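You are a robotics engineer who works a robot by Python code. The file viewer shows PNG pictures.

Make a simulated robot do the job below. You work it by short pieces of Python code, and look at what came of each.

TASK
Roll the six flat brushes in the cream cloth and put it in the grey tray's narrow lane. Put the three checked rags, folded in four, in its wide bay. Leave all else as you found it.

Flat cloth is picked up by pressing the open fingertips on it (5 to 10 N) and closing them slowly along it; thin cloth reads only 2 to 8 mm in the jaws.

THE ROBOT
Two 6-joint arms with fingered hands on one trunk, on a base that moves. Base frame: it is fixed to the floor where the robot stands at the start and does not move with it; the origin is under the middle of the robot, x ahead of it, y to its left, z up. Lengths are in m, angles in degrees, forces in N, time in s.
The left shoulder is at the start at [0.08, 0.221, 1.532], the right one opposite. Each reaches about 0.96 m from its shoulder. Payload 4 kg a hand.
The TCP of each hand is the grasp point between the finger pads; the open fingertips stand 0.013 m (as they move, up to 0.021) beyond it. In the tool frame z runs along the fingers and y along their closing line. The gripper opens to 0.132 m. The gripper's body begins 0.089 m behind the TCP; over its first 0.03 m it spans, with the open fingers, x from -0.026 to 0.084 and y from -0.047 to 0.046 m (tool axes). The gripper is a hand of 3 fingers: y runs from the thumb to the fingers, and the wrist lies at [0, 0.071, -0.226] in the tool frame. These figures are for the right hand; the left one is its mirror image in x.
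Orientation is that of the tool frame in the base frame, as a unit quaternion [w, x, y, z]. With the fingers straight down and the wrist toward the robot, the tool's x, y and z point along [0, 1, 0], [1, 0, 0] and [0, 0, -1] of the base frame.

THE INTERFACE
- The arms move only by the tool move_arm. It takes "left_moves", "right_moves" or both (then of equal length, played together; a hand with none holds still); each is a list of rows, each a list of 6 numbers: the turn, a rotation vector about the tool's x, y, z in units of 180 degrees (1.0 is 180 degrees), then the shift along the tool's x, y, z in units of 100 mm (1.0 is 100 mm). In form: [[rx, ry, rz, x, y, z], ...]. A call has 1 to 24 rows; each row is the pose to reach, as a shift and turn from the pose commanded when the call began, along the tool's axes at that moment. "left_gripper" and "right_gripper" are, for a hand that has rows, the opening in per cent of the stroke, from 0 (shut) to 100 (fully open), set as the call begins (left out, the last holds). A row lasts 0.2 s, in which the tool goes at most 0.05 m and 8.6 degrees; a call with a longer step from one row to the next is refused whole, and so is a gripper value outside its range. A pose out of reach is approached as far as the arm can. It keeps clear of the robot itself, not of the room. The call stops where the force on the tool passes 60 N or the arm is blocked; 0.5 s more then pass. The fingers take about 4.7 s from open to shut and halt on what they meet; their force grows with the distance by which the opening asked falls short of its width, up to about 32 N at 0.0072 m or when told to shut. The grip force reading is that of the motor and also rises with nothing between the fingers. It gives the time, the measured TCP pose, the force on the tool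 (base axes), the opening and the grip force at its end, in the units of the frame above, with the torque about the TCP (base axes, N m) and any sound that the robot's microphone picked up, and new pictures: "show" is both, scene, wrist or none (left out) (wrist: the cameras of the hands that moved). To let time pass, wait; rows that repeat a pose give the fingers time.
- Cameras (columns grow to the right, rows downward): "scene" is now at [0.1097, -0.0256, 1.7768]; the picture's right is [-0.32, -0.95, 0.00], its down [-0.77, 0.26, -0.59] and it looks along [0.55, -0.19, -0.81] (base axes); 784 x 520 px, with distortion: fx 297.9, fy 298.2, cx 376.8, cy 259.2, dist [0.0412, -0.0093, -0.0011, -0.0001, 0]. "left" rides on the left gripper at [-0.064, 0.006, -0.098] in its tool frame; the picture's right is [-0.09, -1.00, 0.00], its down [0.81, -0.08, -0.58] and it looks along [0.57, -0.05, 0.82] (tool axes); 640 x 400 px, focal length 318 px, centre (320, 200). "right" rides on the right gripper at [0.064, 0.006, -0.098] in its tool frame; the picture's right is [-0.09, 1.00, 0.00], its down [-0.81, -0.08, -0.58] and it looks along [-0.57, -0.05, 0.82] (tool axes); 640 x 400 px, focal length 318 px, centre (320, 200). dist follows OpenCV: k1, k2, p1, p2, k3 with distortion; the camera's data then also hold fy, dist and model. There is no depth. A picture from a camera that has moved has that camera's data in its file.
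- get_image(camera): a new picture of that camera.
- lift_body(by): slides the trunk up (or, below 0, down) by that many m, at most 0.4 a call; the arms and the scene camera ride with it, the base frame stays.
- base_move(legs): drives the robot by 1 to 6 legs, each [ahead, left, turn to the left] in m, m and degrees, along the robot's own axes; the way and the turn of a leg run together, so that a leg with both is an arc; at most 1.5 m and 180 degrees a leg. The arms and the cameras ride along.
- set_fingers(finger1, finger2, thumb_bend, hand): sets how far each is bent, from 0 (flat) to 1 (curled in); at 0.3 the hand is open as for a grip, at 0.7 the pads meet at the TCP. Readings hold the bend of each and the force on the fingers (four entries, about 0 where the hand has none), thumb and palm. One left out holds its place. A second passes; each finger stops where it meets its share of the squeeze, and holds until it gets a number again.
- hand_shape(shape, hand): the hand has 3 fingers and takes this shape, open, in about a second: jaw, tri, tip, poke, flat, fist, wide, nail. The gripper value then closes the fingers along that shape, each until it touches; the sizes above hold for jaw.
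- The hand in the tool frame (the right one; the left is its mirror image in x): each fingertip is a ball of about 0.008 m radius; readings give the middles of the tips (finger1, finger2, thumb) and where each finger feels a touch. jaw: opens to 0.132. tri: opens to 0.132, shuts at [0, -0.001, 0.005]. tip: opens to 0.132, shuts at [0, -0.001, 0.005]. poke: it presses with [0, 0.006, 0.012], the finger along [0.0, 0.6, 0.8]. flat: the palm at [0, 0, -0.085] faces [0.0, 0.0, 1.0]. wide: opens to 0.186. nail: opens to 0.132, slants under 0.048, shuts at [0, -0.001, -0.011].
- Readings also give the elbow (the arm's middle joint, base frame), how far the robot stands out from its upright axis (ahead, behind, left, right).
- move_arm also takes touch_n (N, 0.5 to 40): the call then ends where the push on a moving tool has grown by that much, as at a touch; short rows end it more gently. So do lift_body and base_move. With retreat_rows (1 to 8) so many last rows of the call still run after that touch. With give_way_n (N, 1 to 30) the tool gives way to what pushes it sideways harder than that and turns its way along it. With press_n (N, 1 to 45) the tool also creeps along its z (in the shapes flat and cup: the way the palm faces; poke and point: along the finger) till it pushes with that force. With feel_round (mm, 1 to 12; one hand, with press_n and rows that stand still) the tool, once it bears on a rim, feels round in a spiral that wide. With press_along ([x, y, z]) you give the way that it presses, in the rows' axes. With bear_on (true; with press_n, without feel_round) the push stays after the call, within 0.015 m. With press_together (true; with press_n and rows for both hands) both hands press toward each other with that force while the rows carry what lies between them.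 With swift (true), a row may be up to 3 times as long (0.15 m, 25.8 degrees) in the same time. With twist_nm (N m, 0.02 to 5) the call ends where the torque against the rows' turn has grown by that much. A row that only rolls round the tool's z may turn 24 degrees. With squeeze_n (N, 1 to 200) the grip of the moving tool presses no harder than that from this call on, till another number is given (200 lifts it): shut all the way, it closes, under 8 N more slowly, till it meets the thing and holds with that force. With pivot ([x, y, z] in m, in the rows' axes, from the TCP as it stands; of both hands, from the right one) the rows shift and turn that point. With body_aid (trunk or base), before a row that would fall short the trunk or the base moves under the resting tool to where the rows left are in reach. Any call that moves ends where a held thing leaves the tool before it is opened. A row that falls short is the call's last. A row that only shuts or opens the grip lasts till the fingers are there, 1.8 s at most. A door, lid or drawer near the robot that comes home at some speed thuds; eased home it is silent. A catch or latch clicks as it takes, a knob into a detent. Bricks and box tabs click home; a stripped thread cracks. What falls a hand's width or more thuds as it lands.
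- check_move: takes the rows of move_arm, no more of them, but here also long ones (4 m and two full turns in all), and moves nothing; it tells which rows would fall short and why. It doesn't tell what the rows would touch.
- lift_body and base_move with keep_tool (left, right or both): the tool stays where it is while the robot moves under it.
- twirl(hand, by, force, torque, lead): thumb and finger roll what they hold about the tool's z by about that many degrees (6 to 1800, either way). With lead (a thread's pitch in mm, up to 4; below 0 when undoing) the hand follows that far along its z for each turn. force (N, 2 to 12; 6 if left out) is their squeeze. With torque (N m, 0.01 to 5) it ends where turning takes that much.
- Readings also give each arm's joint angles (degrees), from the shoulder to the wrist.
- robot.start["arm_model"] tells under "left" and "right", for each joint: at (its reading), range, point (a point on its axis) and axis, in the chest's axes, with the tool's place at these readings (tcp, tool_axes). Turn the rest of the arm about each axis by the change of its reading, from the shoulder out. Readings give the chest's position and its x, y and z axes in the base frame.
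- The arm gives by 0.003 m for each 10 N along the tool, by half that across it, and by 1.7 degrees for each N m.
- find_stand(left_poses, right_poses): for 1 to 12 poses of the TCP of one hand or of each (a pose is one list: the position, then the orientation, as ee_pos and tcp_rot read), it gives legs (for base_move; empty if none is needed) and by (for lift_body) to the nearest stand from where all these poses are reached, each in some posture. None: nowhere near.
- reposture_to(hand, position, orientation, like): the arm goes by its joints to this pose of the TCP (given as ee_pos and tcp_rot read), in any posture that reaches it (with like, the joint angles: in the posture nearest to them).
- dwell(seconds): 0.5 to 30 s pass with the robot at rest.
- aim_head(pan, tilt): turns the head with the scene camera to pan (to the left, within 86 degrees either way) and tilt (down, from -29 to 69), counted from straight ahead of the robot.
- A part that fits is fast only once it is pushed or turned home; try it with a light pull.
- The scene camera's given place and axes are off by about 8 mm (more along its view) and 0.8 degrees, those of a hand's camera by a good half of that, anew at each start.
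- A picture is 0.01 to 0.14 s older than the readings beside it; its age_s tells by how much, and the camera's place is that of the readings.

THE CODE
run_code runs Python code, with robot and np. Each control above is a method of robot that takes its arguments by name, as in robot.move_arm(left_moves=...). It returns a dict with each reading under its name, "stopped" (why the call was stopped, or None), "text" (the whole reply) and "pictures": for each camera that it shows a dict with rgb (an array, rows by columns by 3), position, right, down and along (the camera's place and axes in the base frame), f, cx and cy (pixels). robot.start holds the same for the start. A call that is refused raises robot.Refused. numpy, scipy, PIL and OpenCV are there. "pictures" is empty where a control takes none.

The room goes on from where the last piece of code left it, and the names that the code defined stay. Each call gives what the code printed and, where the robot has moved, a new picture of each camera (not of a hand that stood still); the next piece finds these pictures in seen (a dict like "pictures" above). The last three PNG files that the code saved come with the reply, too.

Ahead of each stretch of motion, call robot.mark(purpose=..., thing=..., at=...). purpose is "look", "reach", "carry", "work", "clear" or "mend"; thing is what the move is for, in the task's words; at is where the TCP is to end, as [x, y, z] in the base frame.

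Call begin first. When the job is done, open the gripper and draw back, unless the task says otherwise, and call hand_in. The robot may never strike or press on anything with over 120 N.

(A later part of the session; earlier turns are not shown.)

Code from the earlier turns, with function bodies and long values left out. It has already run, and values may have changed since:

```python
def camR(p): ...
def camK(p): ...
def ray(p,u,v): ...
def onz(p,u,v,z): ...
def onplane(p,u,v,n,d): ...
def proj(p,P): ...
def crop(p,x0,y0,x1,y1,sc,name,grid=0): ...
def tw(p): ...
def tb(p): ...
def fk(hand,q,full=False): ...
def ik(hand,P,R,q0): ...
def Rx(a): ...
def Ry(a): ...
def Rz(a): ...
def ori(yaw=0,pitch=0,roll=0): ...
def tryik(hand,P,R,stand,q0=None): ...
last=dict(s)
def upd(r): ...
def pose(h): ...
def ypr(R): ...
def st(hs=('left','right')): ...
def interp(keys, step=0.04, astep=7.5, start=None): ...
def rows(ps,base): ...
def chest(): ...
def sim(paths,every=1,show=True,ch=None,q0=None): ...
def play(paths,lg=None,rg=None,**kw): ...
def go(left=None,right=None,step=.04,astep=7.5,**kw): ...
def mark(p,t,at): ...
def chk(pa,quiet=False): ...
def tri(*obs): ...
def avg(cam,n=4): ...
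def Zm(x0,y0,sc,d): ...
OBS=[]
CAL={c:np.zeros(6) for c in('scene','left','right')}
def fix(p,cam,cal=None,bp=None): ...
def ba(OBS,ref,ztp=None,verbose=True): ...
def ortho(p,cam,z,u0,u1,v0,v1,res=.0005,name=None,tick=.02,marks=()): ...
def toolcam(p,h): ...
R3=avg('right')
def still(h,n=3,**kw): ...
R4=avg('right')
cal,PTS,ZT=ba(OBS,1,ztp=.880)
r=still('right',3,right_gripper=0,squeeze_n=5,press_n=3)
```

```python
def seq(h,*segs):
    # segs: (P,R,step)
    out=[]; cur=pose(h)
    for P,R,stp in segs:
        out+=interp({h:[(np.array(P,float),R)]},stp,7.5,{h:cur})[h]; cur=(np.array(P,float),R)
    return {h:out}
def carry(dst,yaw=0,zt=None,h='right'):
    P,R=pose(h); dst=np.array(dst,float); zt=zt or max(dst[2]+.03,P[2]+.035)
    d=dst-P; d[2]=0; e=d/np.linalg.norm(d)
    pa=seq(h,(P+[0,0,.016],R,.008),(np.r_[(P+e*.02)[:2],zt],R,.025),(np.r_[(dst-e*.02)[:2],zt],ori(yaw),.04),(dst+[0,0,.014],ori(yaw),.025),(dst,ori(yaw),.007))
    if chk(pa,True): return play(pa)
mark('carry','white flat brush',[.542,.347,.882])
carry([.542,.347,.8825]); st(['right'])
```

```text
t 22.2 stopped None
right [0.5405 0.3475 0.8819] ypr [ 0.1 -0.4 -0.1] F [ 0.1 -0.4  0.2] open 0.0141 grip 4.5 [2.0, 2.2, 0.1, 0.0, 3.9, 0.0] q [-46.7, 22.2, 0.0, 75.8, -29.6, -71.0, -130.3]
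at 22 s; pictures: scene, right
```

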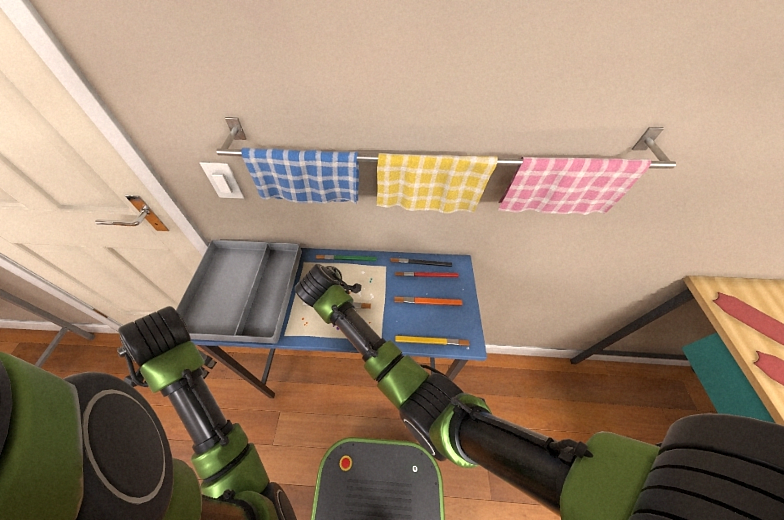

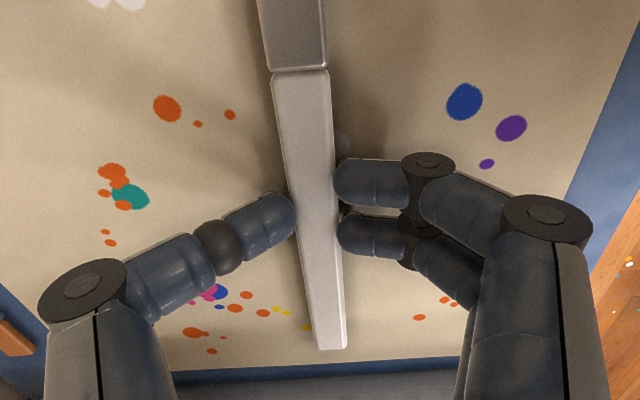

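```python
def release(op=21,h='right'):
    still(h,1,**{h+'_gripper':op})
def fetch(p,yaw,zt=.925,op=None,h='right',zend=.881):
    P,R=pose(h); p=np.array([p[0],p[1],zend]); d=p-P; d[2]=0; e=d/np.linalg.norm(d); zt=max(zt,P[2]+.03)
    pa=seq(h,(P+[0,0,.018],R,.009),(np.r_[(P+e*.025)[:2],zt],R,.03),(np.r_[(p-e*.025)[:2],zt],ori(yaw),.045),(p+[0,0,.02],ori(yaw),.03),(p,ori(yaw),.01))
    if chk(pa,True): return play(pa,rg=op)
mark('clear','white flat brush',[.541,.347,.90])
release(); Vw=avg('right',2)
mark('reach','orange flat brush',[.571,.060,.878])
fetch([.5715,.060],.3); st(['right'])
```

```text
t 27.6 stopped None
right [0.5712 0.06   0.8796] ypr [ 0.6 -0.   0.2] F [ 0.2 -0.2 -0.2] open 0.0278 grip 0.0 [0.0, 0.0, 0.1, 0.0, 0.0, 0.1] q [-13.2, 2.6, 0.0, 101.6, -8.9, -65.0, -166.3]
at 28 s; pictures: scene, right
```

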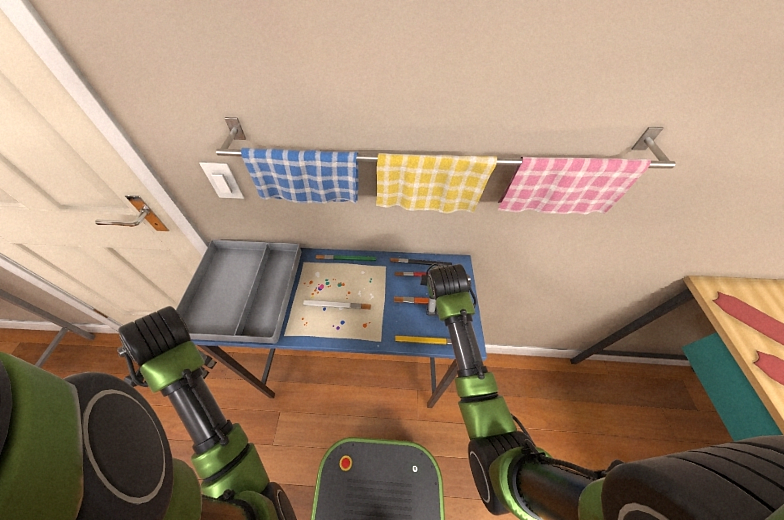

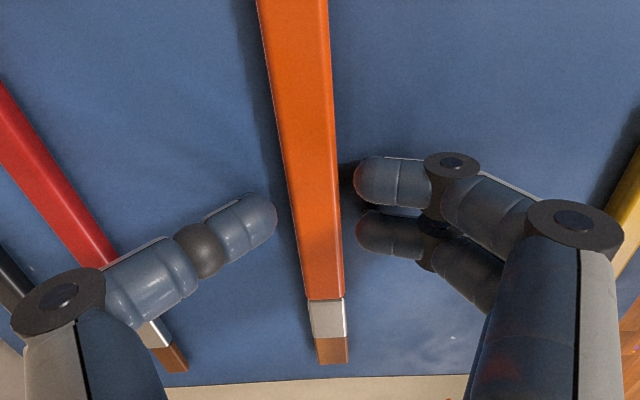

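```python
def pinch(h='right'):
    still(h,2,press_n=3)
    still(h,2,**{h+'_gripper':0},squeeze_n=5,press_n=3); st([h])
    return last[h+'_opening']>.008
ortho(Vw,'right',.893,.48,.60,.24,.48,.0002,'a.png',.01);
if pinch():
    mark('carry','orange flat brush',[.522,.327,.893])
    carry([.5235,.327,.8935]); st(['right'])
    ortho(avg('right',2),'right',.893,.48,.60,.24,.48,.0002,'b.png',.01);
```

```text
t 29.6 stopped None
right [0.5716 0.0599 0.8781] ypr [0.6 0.1 0.1] F [0.1 0.1 1.6] open 0.015 grip 5.2 [2.2, 2.2, 0.1, 0.1, 5.7, 0.0] q [-13.2, 2.6, 0.0, 101.3, -8.9, -64.7, -166.3]
t 33.0 stopped None
right [0.5241 0.3278 0.894 ] ypr [0.1 0.1 0.1] F [ 0.3 -0.1 -0.2] open 0.0147 grip 5.2 [2.3, 2.3, 0.0, 0.1, 4.4, 0.0] q [-46.6, 17.8, 0.0, 84.2, -29.1, -74.0, -132.2]
at 33 s; pictures: scene, right, a.png, b.png
```

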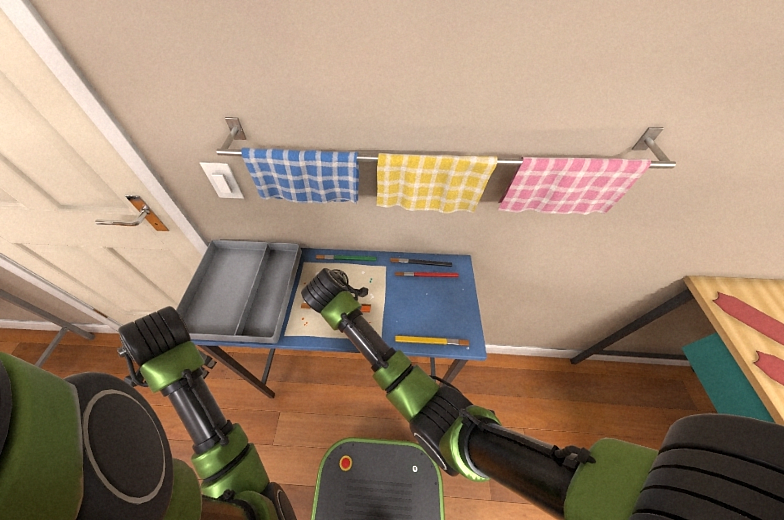

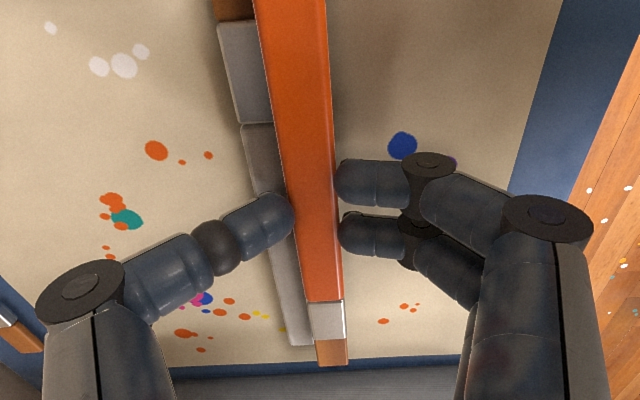

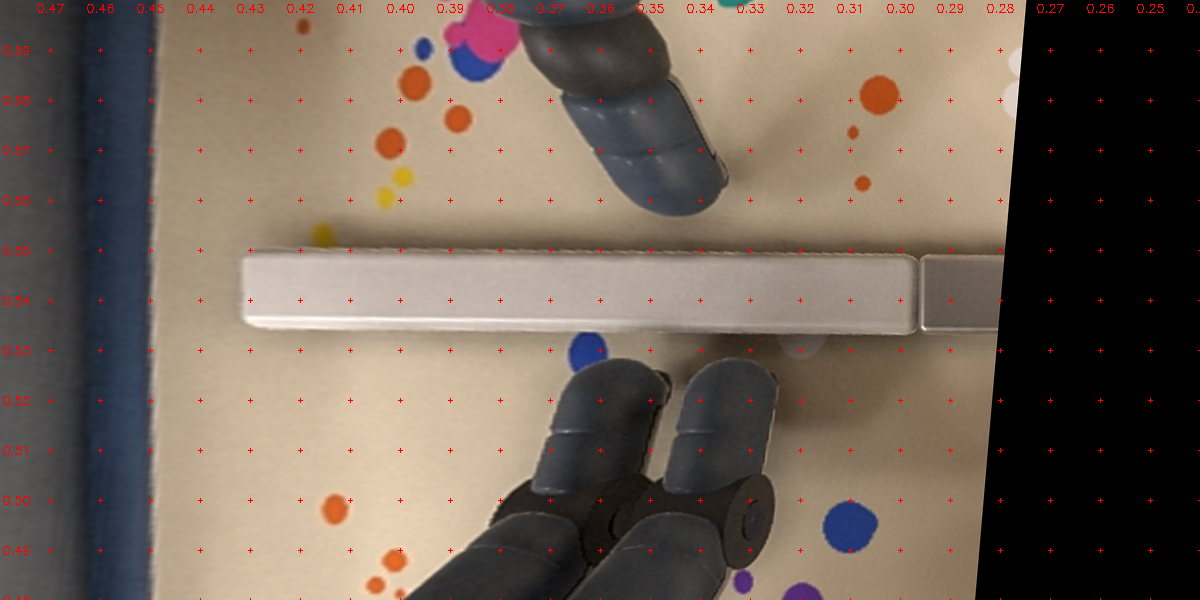

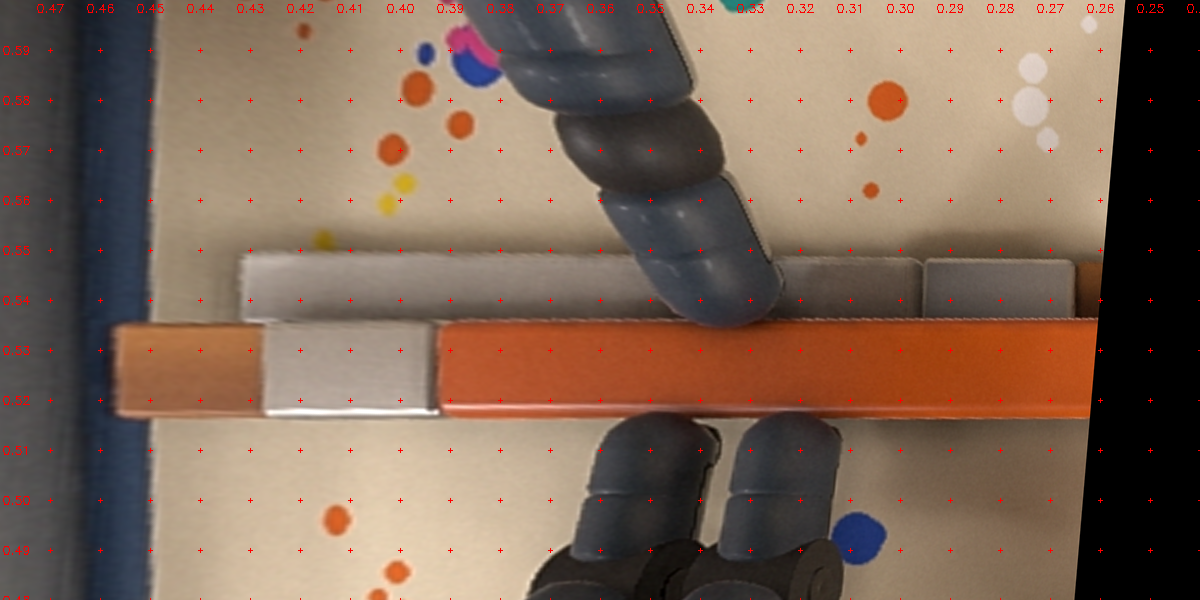

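```python
go(right=[(np.array([.522,.3275,.8905]),ori(0))]); st(['right'])
mark('clear','orange flat brush',[.522,.327,.91])
release(19); Vo=avg('right',2)
ortho(Vo,'right',.891,.48,.60,.24,.48,.0002,'a.png',.01);
```

```text
t 33.5 stopped None
right [0.5221 0.3274 0.8908] ypr [-0.4 -0.  -0. ] F [ 0.2 -0.2  0. ] open 0.0147 grip 4.8 [2.4, 2.3, 0.0, 0.0, 4.3, 0.1] q [-46.8, 17.6, 0.0, 83.9, -29.4, -74.0, -131.4]
at 35 s; pictures: scene, right, a.png
```

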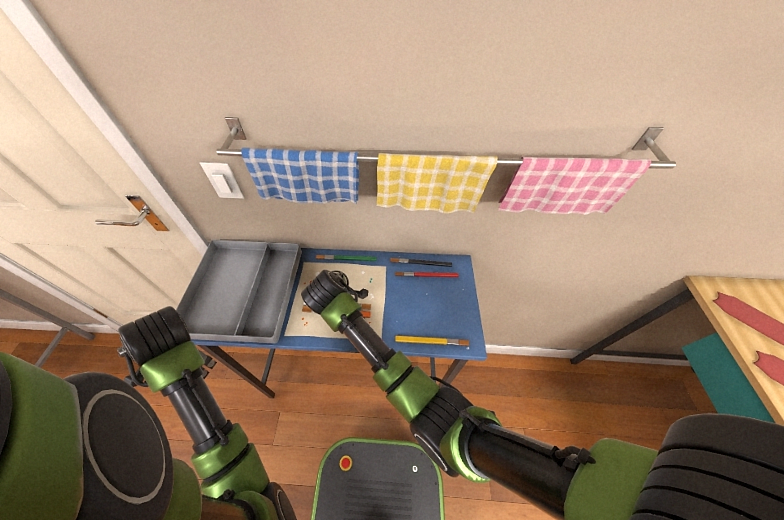

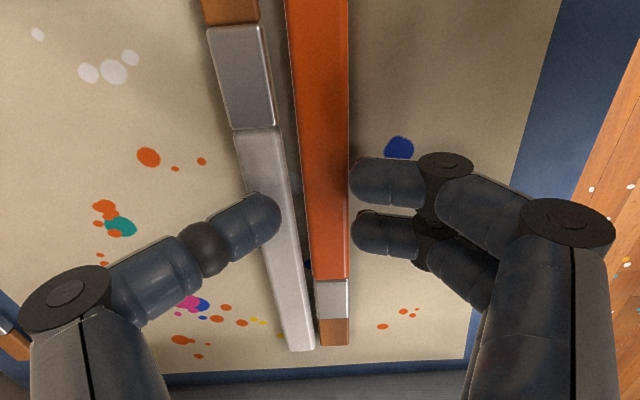

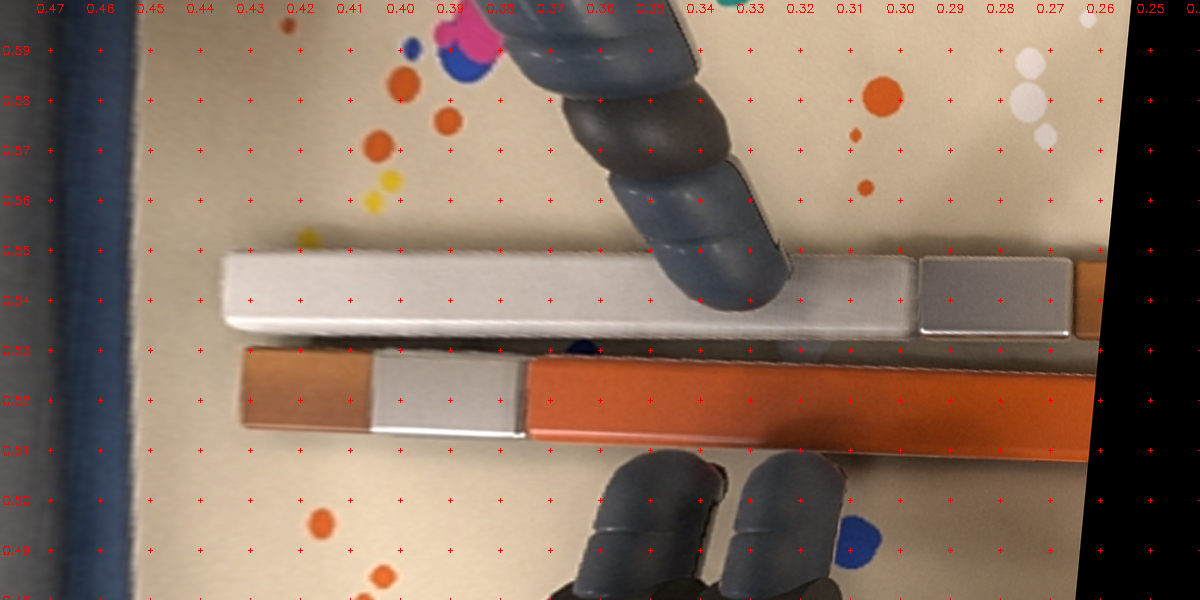

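```python
mark('reach','yellow flat brush',[.450,.075,.878])
fetch([.450,.075],-.5,op=21); st(['right'])
```

```text
t 37.4 stopped None
right [0.4503 0.0744 0.881 ] ypr [-0.4 -0.  -0. ] F [-0.  -0.2 -0.2] open 0.0275 grip 0.0 [0.0, 0.0, 0.0, 0.0, 0.0, 0.0] q [-22.0, -14.2, 0.0, 118.5, -15.4, -67.3, -156.3]
at 37 s; pictures: scene, right
```

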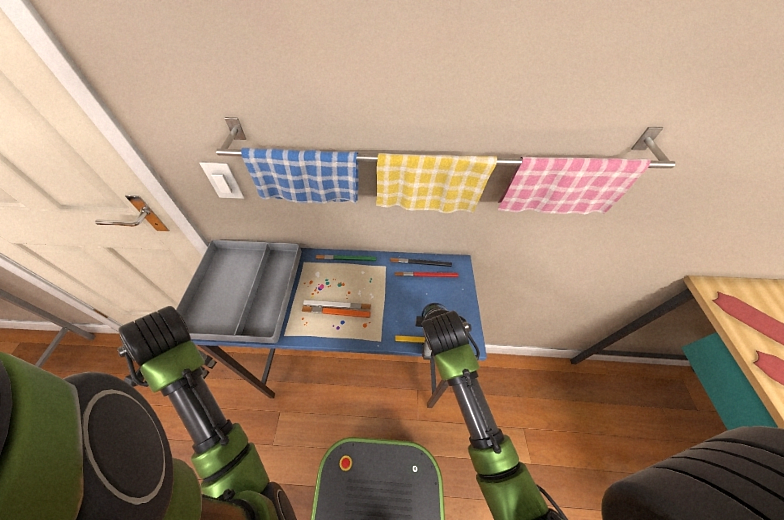

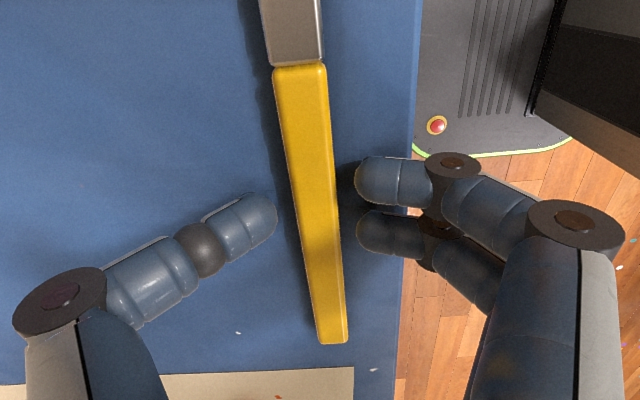

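```python
if pinch():
    mark('carry','yellow flat brush',[.539,.347,.891])
    carry([.539,.347,.891]); st(['right'])
    mark('clear','yellow flat brush',[.539,.347,.91])
    release(17); Vy=avg('right',2)
    ortho(Vy,'right',.901,.48,.60,.24,.48,.0002,'a.png',.01);
    mark('reach','red flat brush',[.666,.06,.878])
    fetch([.6665,.060],2.2,op=17,zt=.93); st(['right'])
```

```text
t 39.5 stopped None
right [0.451  0.0746 0.878 ] ypr [-0.4 -0.  -0. ] F [0.1 0.  0.8] open 0.0131 grip 4.4 [2.0, 2.2, 0.0, 0.1, 4.5, 0.1] q [-22.0, -14.1, 0.0, 118.0, -15.5, -66.8, -156.1]
t 43.0 stopped None
right [0.538  0.3475 0.8901] ypr [ 0.1  0.  -0.2] F [-0.1 -0.1  0. ] open 0.0131 grip 5.1 [2.0, 2.2, 0.1, 0.1, 4.1, 0.0] q [-47.0, 21.7, 0.0, 77.8, -29.7, -72.2, -130.7]
t 47.4 stopped None
right [0.6665 0.0594 0.8804] ypr [ 2.1 -0.3  0.2] F [-0.3 -1.   0.2] open 0.0218 grip 0.1 [0.0, 0.0, 0.0, 0.1, 0.1, 0.0] q [-10.3, 17.0, 0.0, 83.2, -5.9, -60.8, -170.5]
at 47 s; pictures: scene, right, a.png
```

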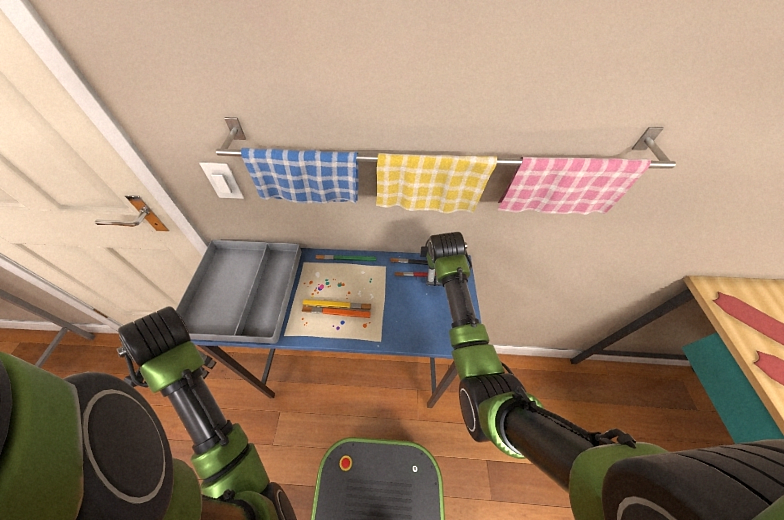

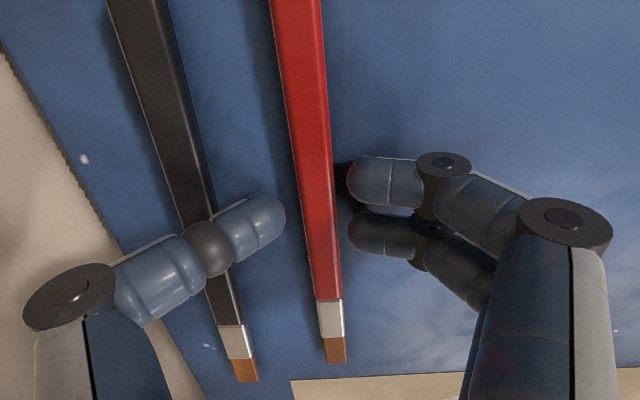

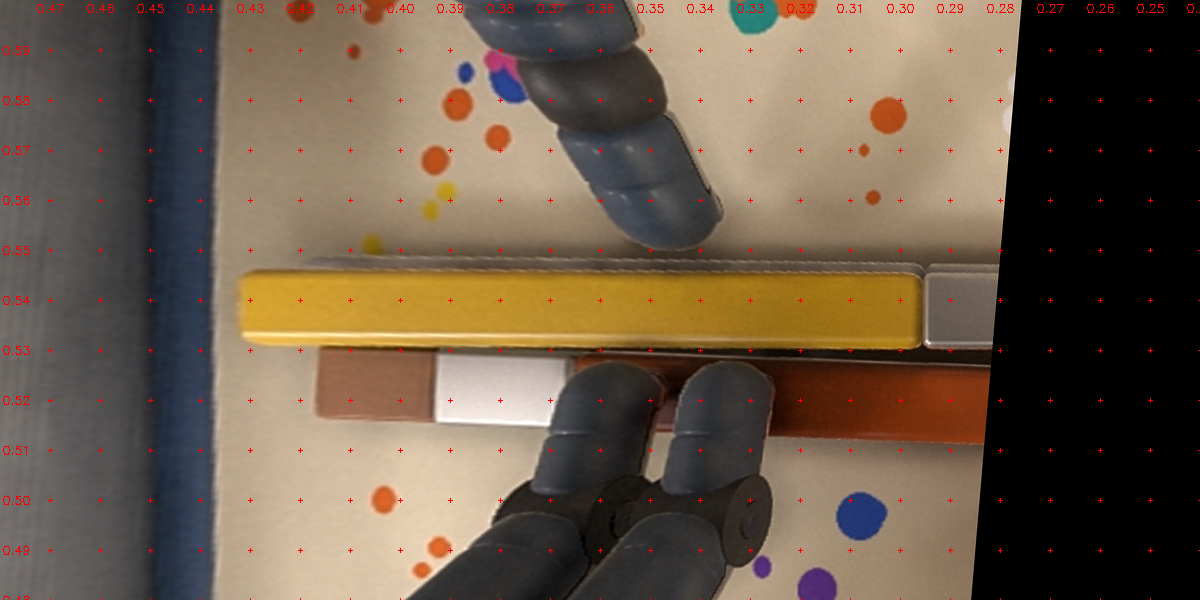

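```python
V5=avg('right',2)
ortho(V5,'right',.890,.62,.78,0.02,.26,.0002,'a.png',.01);
if pinch():
    mark('carry','red flat brush',[.523,.327,.901])
    carry([.5228,.327,.9015]); st(['right'])
    ortho(avg('right',2),'right',.901,.48,.60,.24,.48,.0002,'b.png',.01);
```

```text
t 49.6 stopped None
right [0.6665 0.059  0.8782] ypr [ 2.1 -0.3  0.2] F [ 0.3 -0.2  1.3] open 0.0099 grip 4.6 [2.5, 2.7, 0.0, 0.0, 5.7, 0.1] q [-10.2, 17.0, 0.0, 82.9, -5.9, -60.4, -170.5]
t 53.2 stopped None
right [0.522  0.3276 0.8997] ypr [ 0.4  0.  -0.2] F [ 0.1 -0.5  0. ] open 0.0096 grip 5.1 [2.4, 2.4, 0.0, 0.1, 4.8, 0.0] q [-46.8, 17.8, 0.0, 85.2, -29.1, -75.0, -132.9]
at 53 s; pictures: scene, right, a.png, b.png
```

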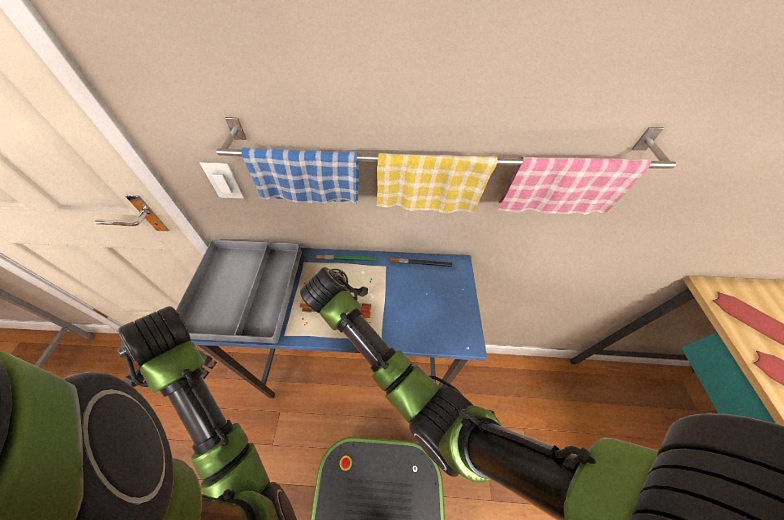

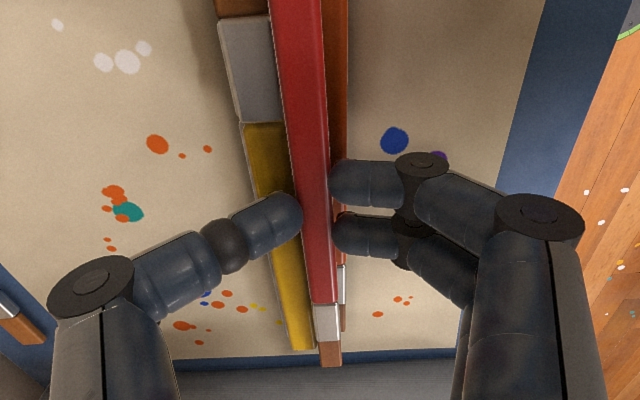

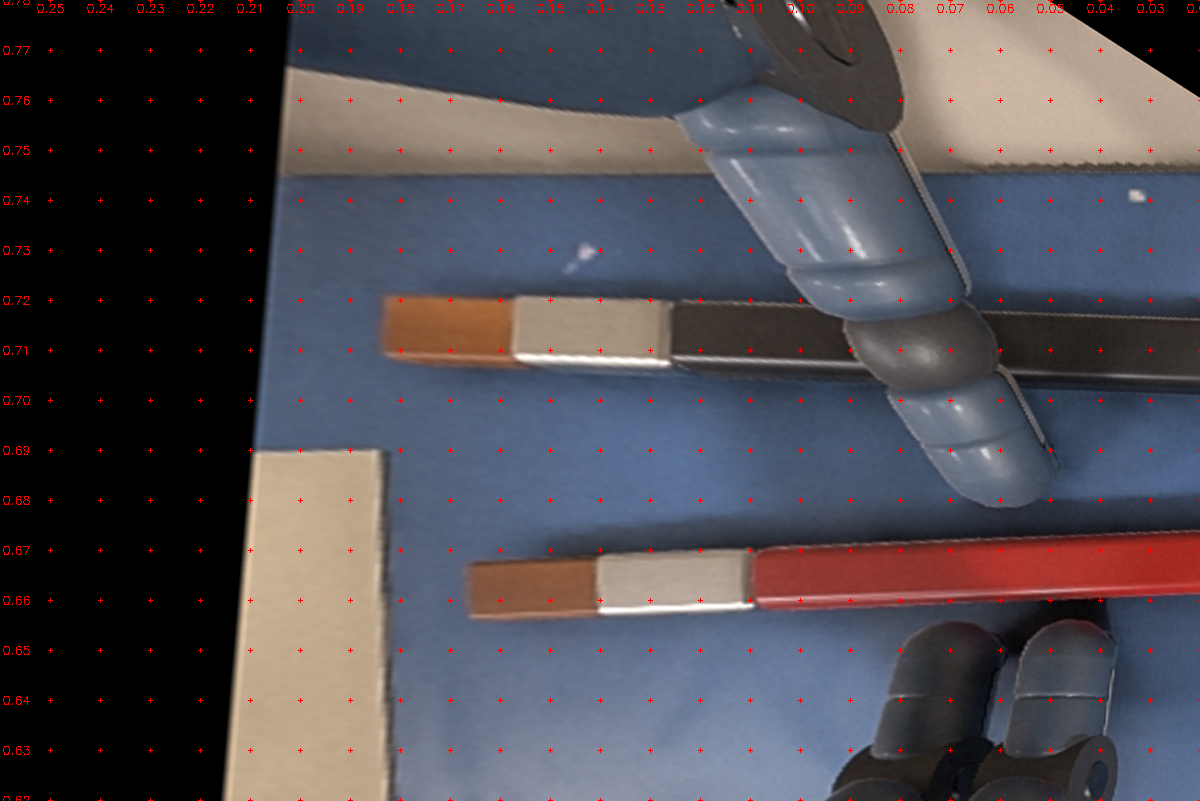

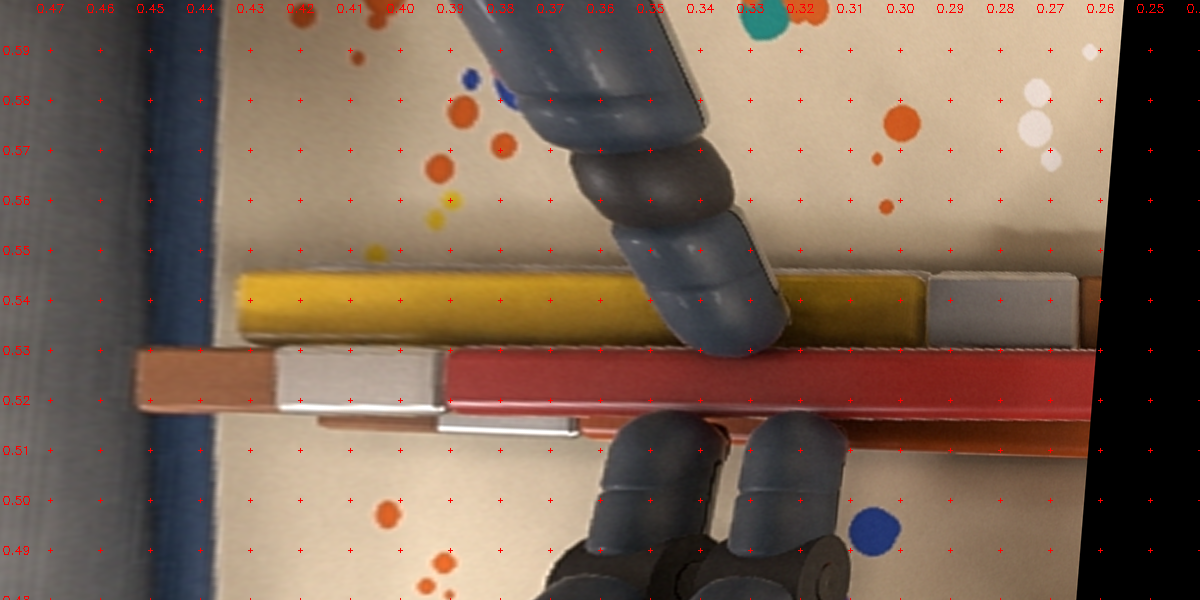

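```python
mark('clear','red flat brush',[.522,.327,.93])
release(12); Vr=avg('right',2)
ortho(Vr,'right',.901,.48,.60,.24,.48,.0002,'a.png',.01);
mark('reach','black flat brush',[.676,.077,.895])
P,R=pose('right')
play(seq('right',(P+[0,0,.02],R,.01),([.56,.25,.945],ori(-2),.045)))
upd(robot.hand_shape(shape='jaw',hand='right'))
pa=seq('right',([.655,.09,.935],ori(-2),.04),([.675,.077,.915],ori(-1.8),.02))
if chk(pa,True): play(pa,rg=73)
st(['right']); print(last['right_fingertips'])
V6=avg('right',2); TC=toolcam(fix(V6,'right'),'right')
ortho(V6,'right',.890,.62,.78,0.02,.26,.0002,'b.png',.01);
```

```text
t 58.4 stopped None
right [0.6761 0.0764 0.9146] ypr [-1.9 -0.   0.2] F [-0.1 -0.3 -0.1] open 0.095 grip 0.1 [0.1, 0.0, 0.0, 0.0, 0.0, 0.1] q [-12.6, 19.5, 0.0, 85.2, -10.2, -65.8, -164.4]
[[0.012, 0.0564, 0.004], [-0.0118, 0.0561, 0.0051], [0.0001, -0.0568, 0.0044]]
at 58 s; pictures: scene, right, a.png, b.png
```

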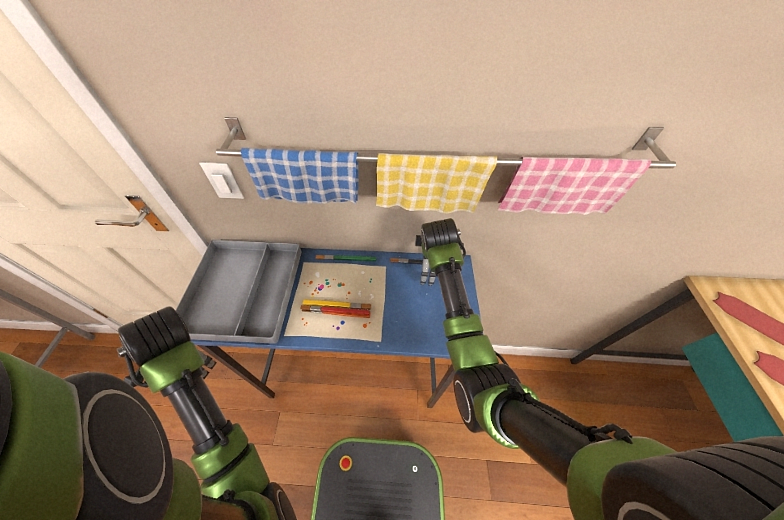

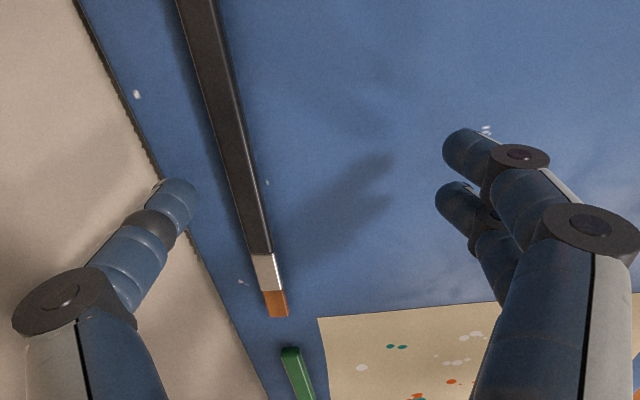

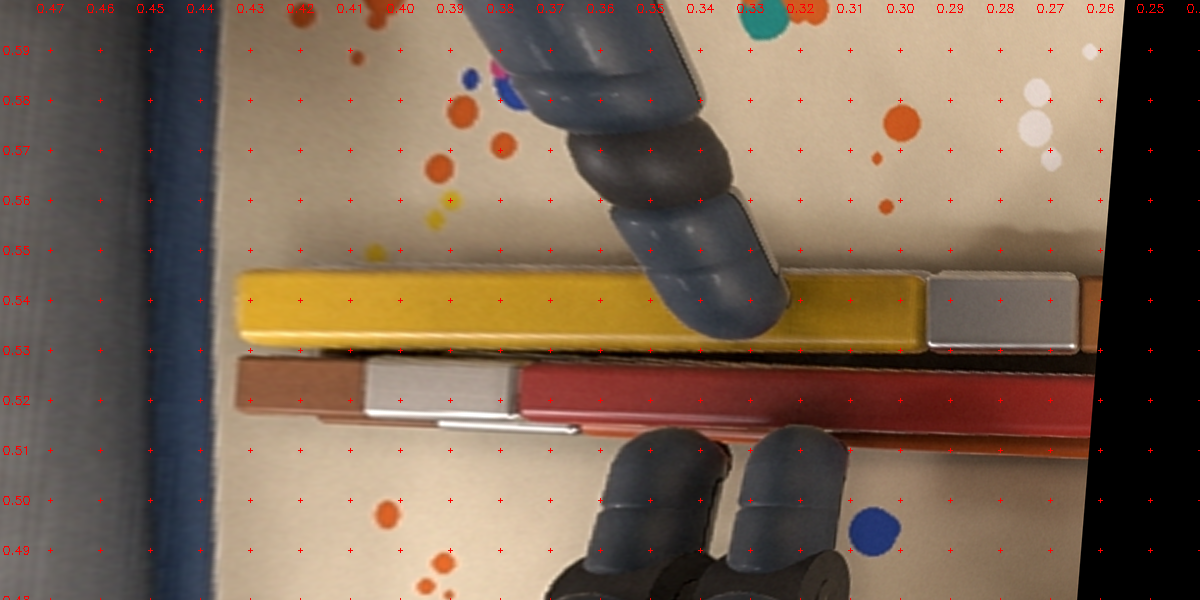

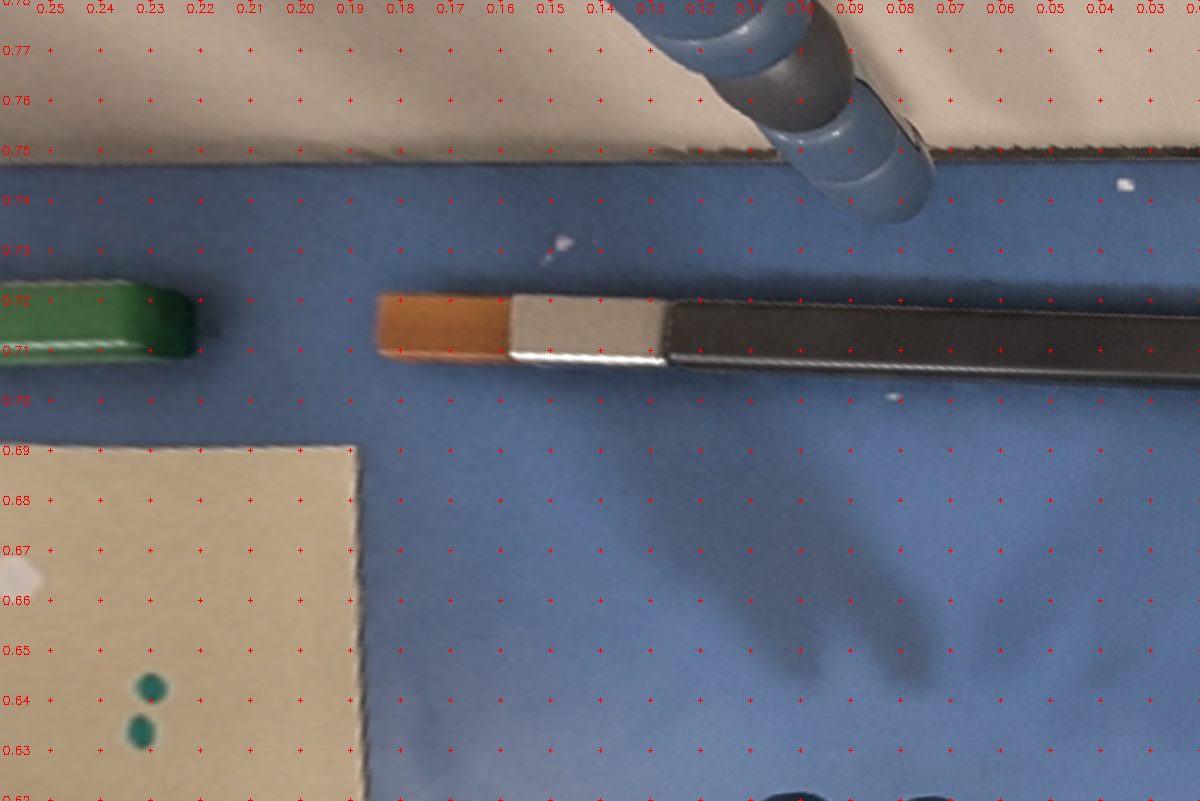

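```python
go(right=[(np.array([.6755,.077,.8945]),ori(-1.8))],step=.01); st(['right'])
still('right',1,right_gripper=20); st(['right']); print(last['right_fingertips'])
V7=avg('right',2)
TC=toolcam(fix(V7,'right'),'right')
```

```text
t 59.4 stopped None
right [0.6753 0.0771 0.8947] ypr [-1.9  0.1  0.1] F [-0.2 -0.5 -0.1] open 0.095 grip 0.1 [0.0, 0.0, 0.0, 0.1, 0.0, 0.0] q [-12.7, 19.1, 0.0, 82.5, -10.6, -62.7, -163.6]
t 61.6 stopped None
right [0.6754 0.0775 0.8949] ypr [-1.4 -0.  -0. ] F [-0.1 -0.7  0.1] open 0.0262 grip 0.0 [0.0, 0.0, 0.0, 0.0, 0.0, 0.0] q [-12.7, 19.1, 0.0, 82.5, -10.3, -62.7, -164.2]
[[0.0121, 0.0216, 0.0055], [-0.0114, 0.0217, 0.0054], [-0.0001, -0.0208, 0.0029]]
at 62 s; pictures: scene, right
```

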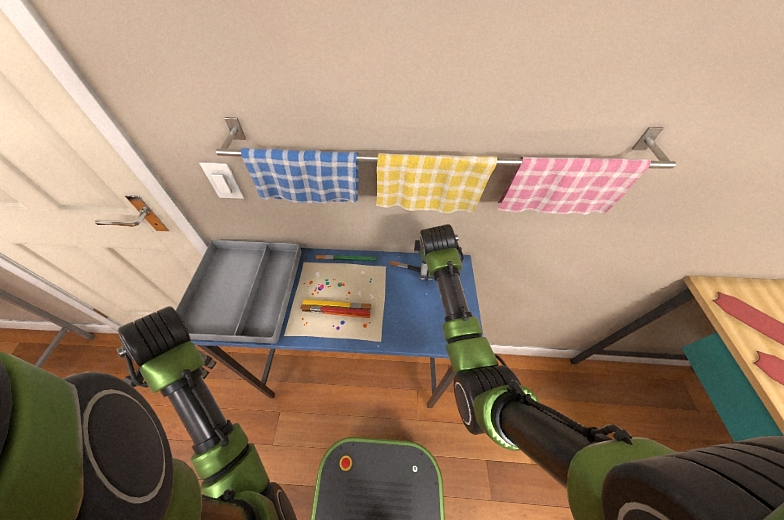

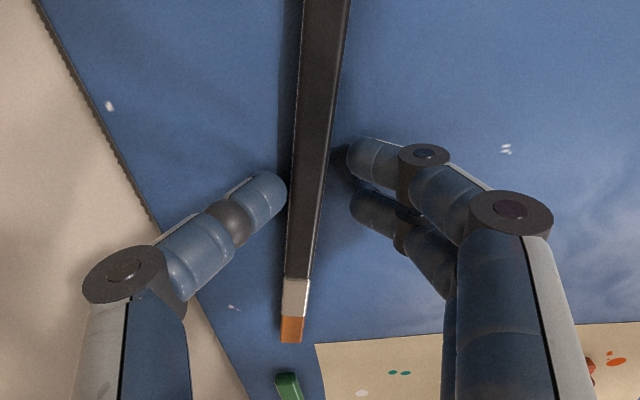

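```python
for n,(u,v),x in [('f1 distal',(424,153),.0215),('f1 mid',(510,208),.0235),('thumb mid',(124,271),.012),('thumb dist',(228,222),0)]:
    print(n,onplane(TC,u,v,[1,0,0],x))
go(right=[(np.array([.6755,.0775,.8938]),ori(-3,-4))])
pinch(); print(last['right_touch'],last['right_fingertips'])
```

```text
f1 distal [ 0.0215  0.0362 -0.01  ]
f1 mid [ 0.0235  0.0465 -0.0438]
thumb mid [ 0.012  -0.0506 -0.0442]
thumb dist [ 0.     -0.0334 -0.011 ]
t 64.5 stopped None
right [0.676  0.0772 0.8957] ypr [-3.1 -3.6 -0.2] F [ 1.1 -1.1  3. ] open 0.0086 grip 4.9 [3.4, 2.2, 0.1, 0.1, 6.9, 0.1] q [-12.6, 21.7, 0.0, 79.4, -10.5, -66.1, -163.0]
[[0.0121, 0.0081, 0.0078], [-0.0095, 0.0049, 0.0075], [-0.002, -0.0107, 0.008]] [[0.0119, 0.0135, 0.006], [-0.0123, 0.0104, 0.0065], [-0.0002, -0.0154, 0.004]]
at 65 s; pictures: scene, right
```

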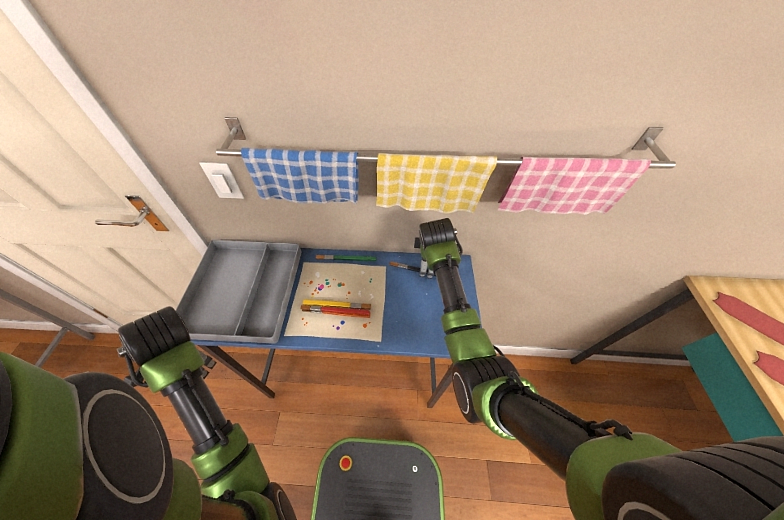

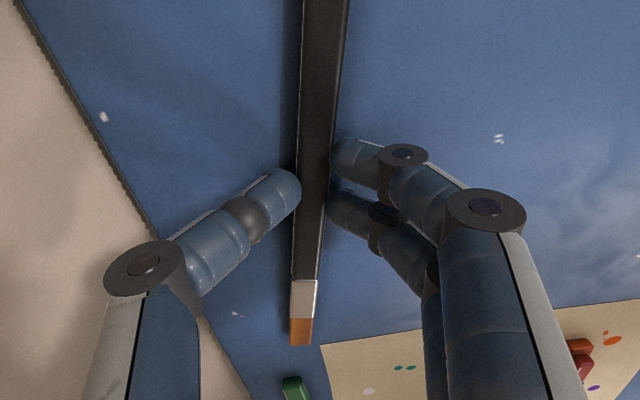

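```python
V8=avg('right',2); TC=toolcam(fix(V8,'right'),'right')
A_=onplane(TC,326.5,0,[0,0,1],.006); B_=onplane(TC,305,280,[0,0,1],.006); print(A_,B_)
P,R=pose('right'); d=R@(B_-A_); skew=np.degrees(np.arctan2(-d[0],d[1]))-ypr(R)[0]; print('skew',skew, 'y at x=0',A_[1]+(B_[1]-A_[1])*A_[0]/(A_[0]-B_[0]))
Rt=ori(-skew,-3.6); dst=np.array([.5335,.329,.9195])
pa=seq('right',(P+[0,0,.016],R,.008),([.66,.10,.94],R,.025),([.545,.305,.95],Rt,.04),(dst+[0,0,.014],Rt,.025),(dst,Rt,.007))
mark('carry','black flat brush',dst)
if chk(pa,True): play(pa)
st(['right'])
ortho(avg('right',2),'right',.913,.48,.60,.24,.48,.0002,'a.png',.01);
```

```text
[0.0652 0.0083 0.006 ] [-0.0539 -0.0115  0.006 ]
skew -9.388539802495522 y at x=0 -0.0025643461713448553
t 67.8 stopped None
right [0.5334 0.3299 0.9198] ypr [ 9.1 -3.9  0.3] F [ 0.2 -0.2  0.1] open 0.0077 grip 4.9 [1.0, 2.0, 0.0, 0.0, 2.9, 0.0] q [-43.7, 20.1, 0.0, 85.8, -19.6, -75.3, -145.2]
at 68 s; pictures: scene, right, a.png
```

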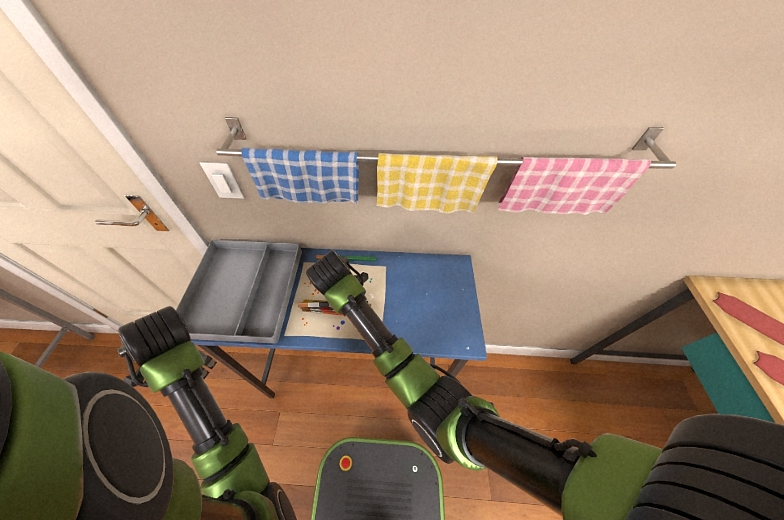

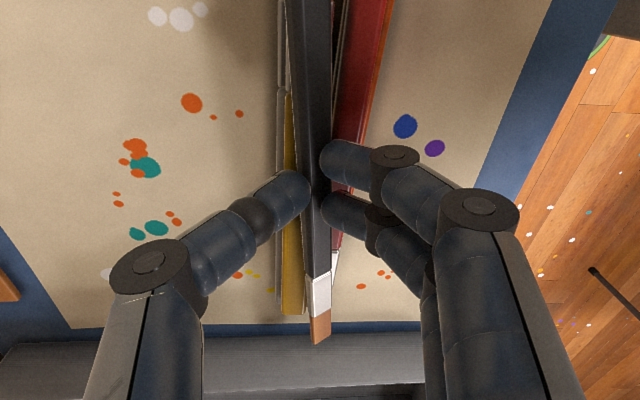

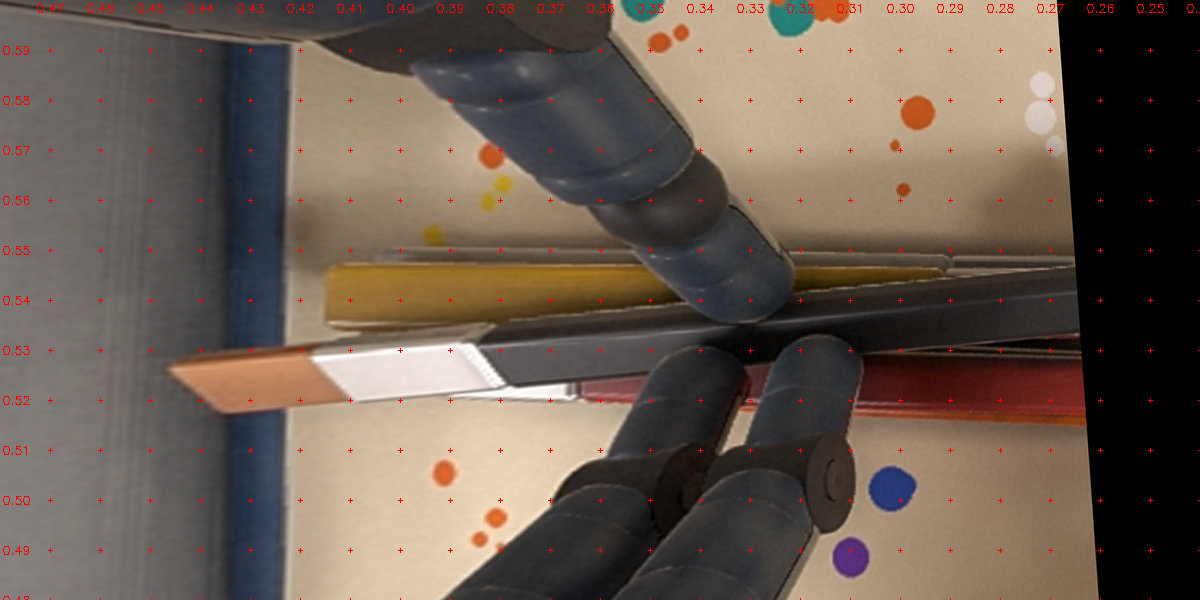

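```python
go(right=[(np.array([.536,.329,.9180]),ori(3.6,-3.8))]); st(['right'])
ortho(avg('right',2),'right',.913,.48,.60,.24,.48,.0002,'a.png',.01);
```

```text
t 68.5 stopped None
right [0.5358 0.3291 0.9185] ypr [ 3.7 -3.4  0. ] F [-0.  -0.9  0.3] open 0.0077 grip 4.5 [1.0, 2.1, 0.0, 0.0, 2.8, 0.0] q [-44.3, 20.8, 0.0, 84.5, -23.3, -76.9, -139.6]
at 69 s; pictures: scene, right, a.png
```

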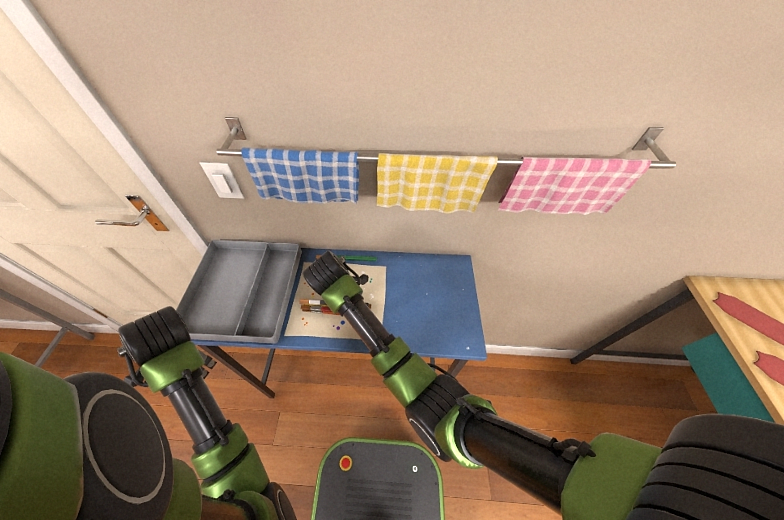

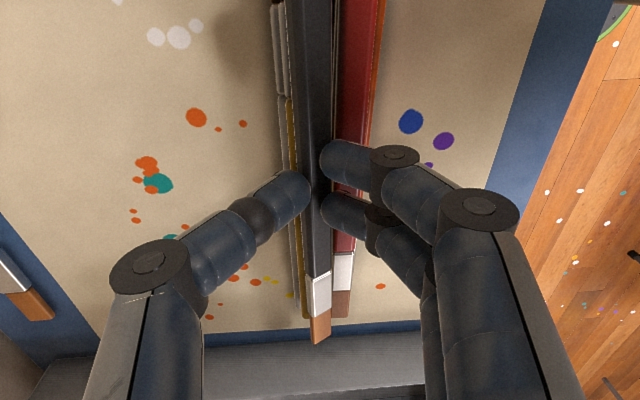

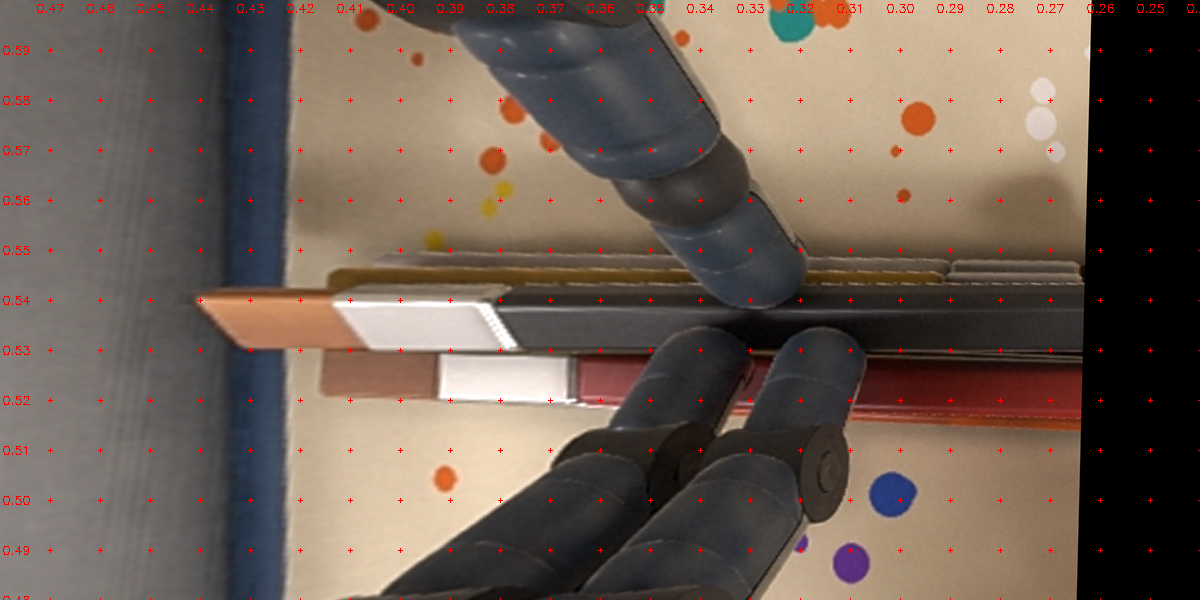

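```python
mark('clear','black flat brush',[.536,.329,.94])
release(17); st(['right'])
Vb=avg('right',2); TC=toolcam(fix(Vb,'right'),'right')
ortho(Vb,'right',.911,.48,.60,.24,.48,.0002,'a.png',.01);
```

```text
t 69.8 stopped None
right [0.5361 0.3286 0.9186] ypr [ 3.7 -3.4  0. ] F [ 0.1 -0.7 -0.1] open 0.0224 grip 0.1 [0.0, 0.1, 0.0, 0.0, 0.0, 0.0] q [-44.2, 20.8, 0.0, 84.5, -23.3, -76.9, -139.7]
at 70 s; pictures: scene, right, a.png
```

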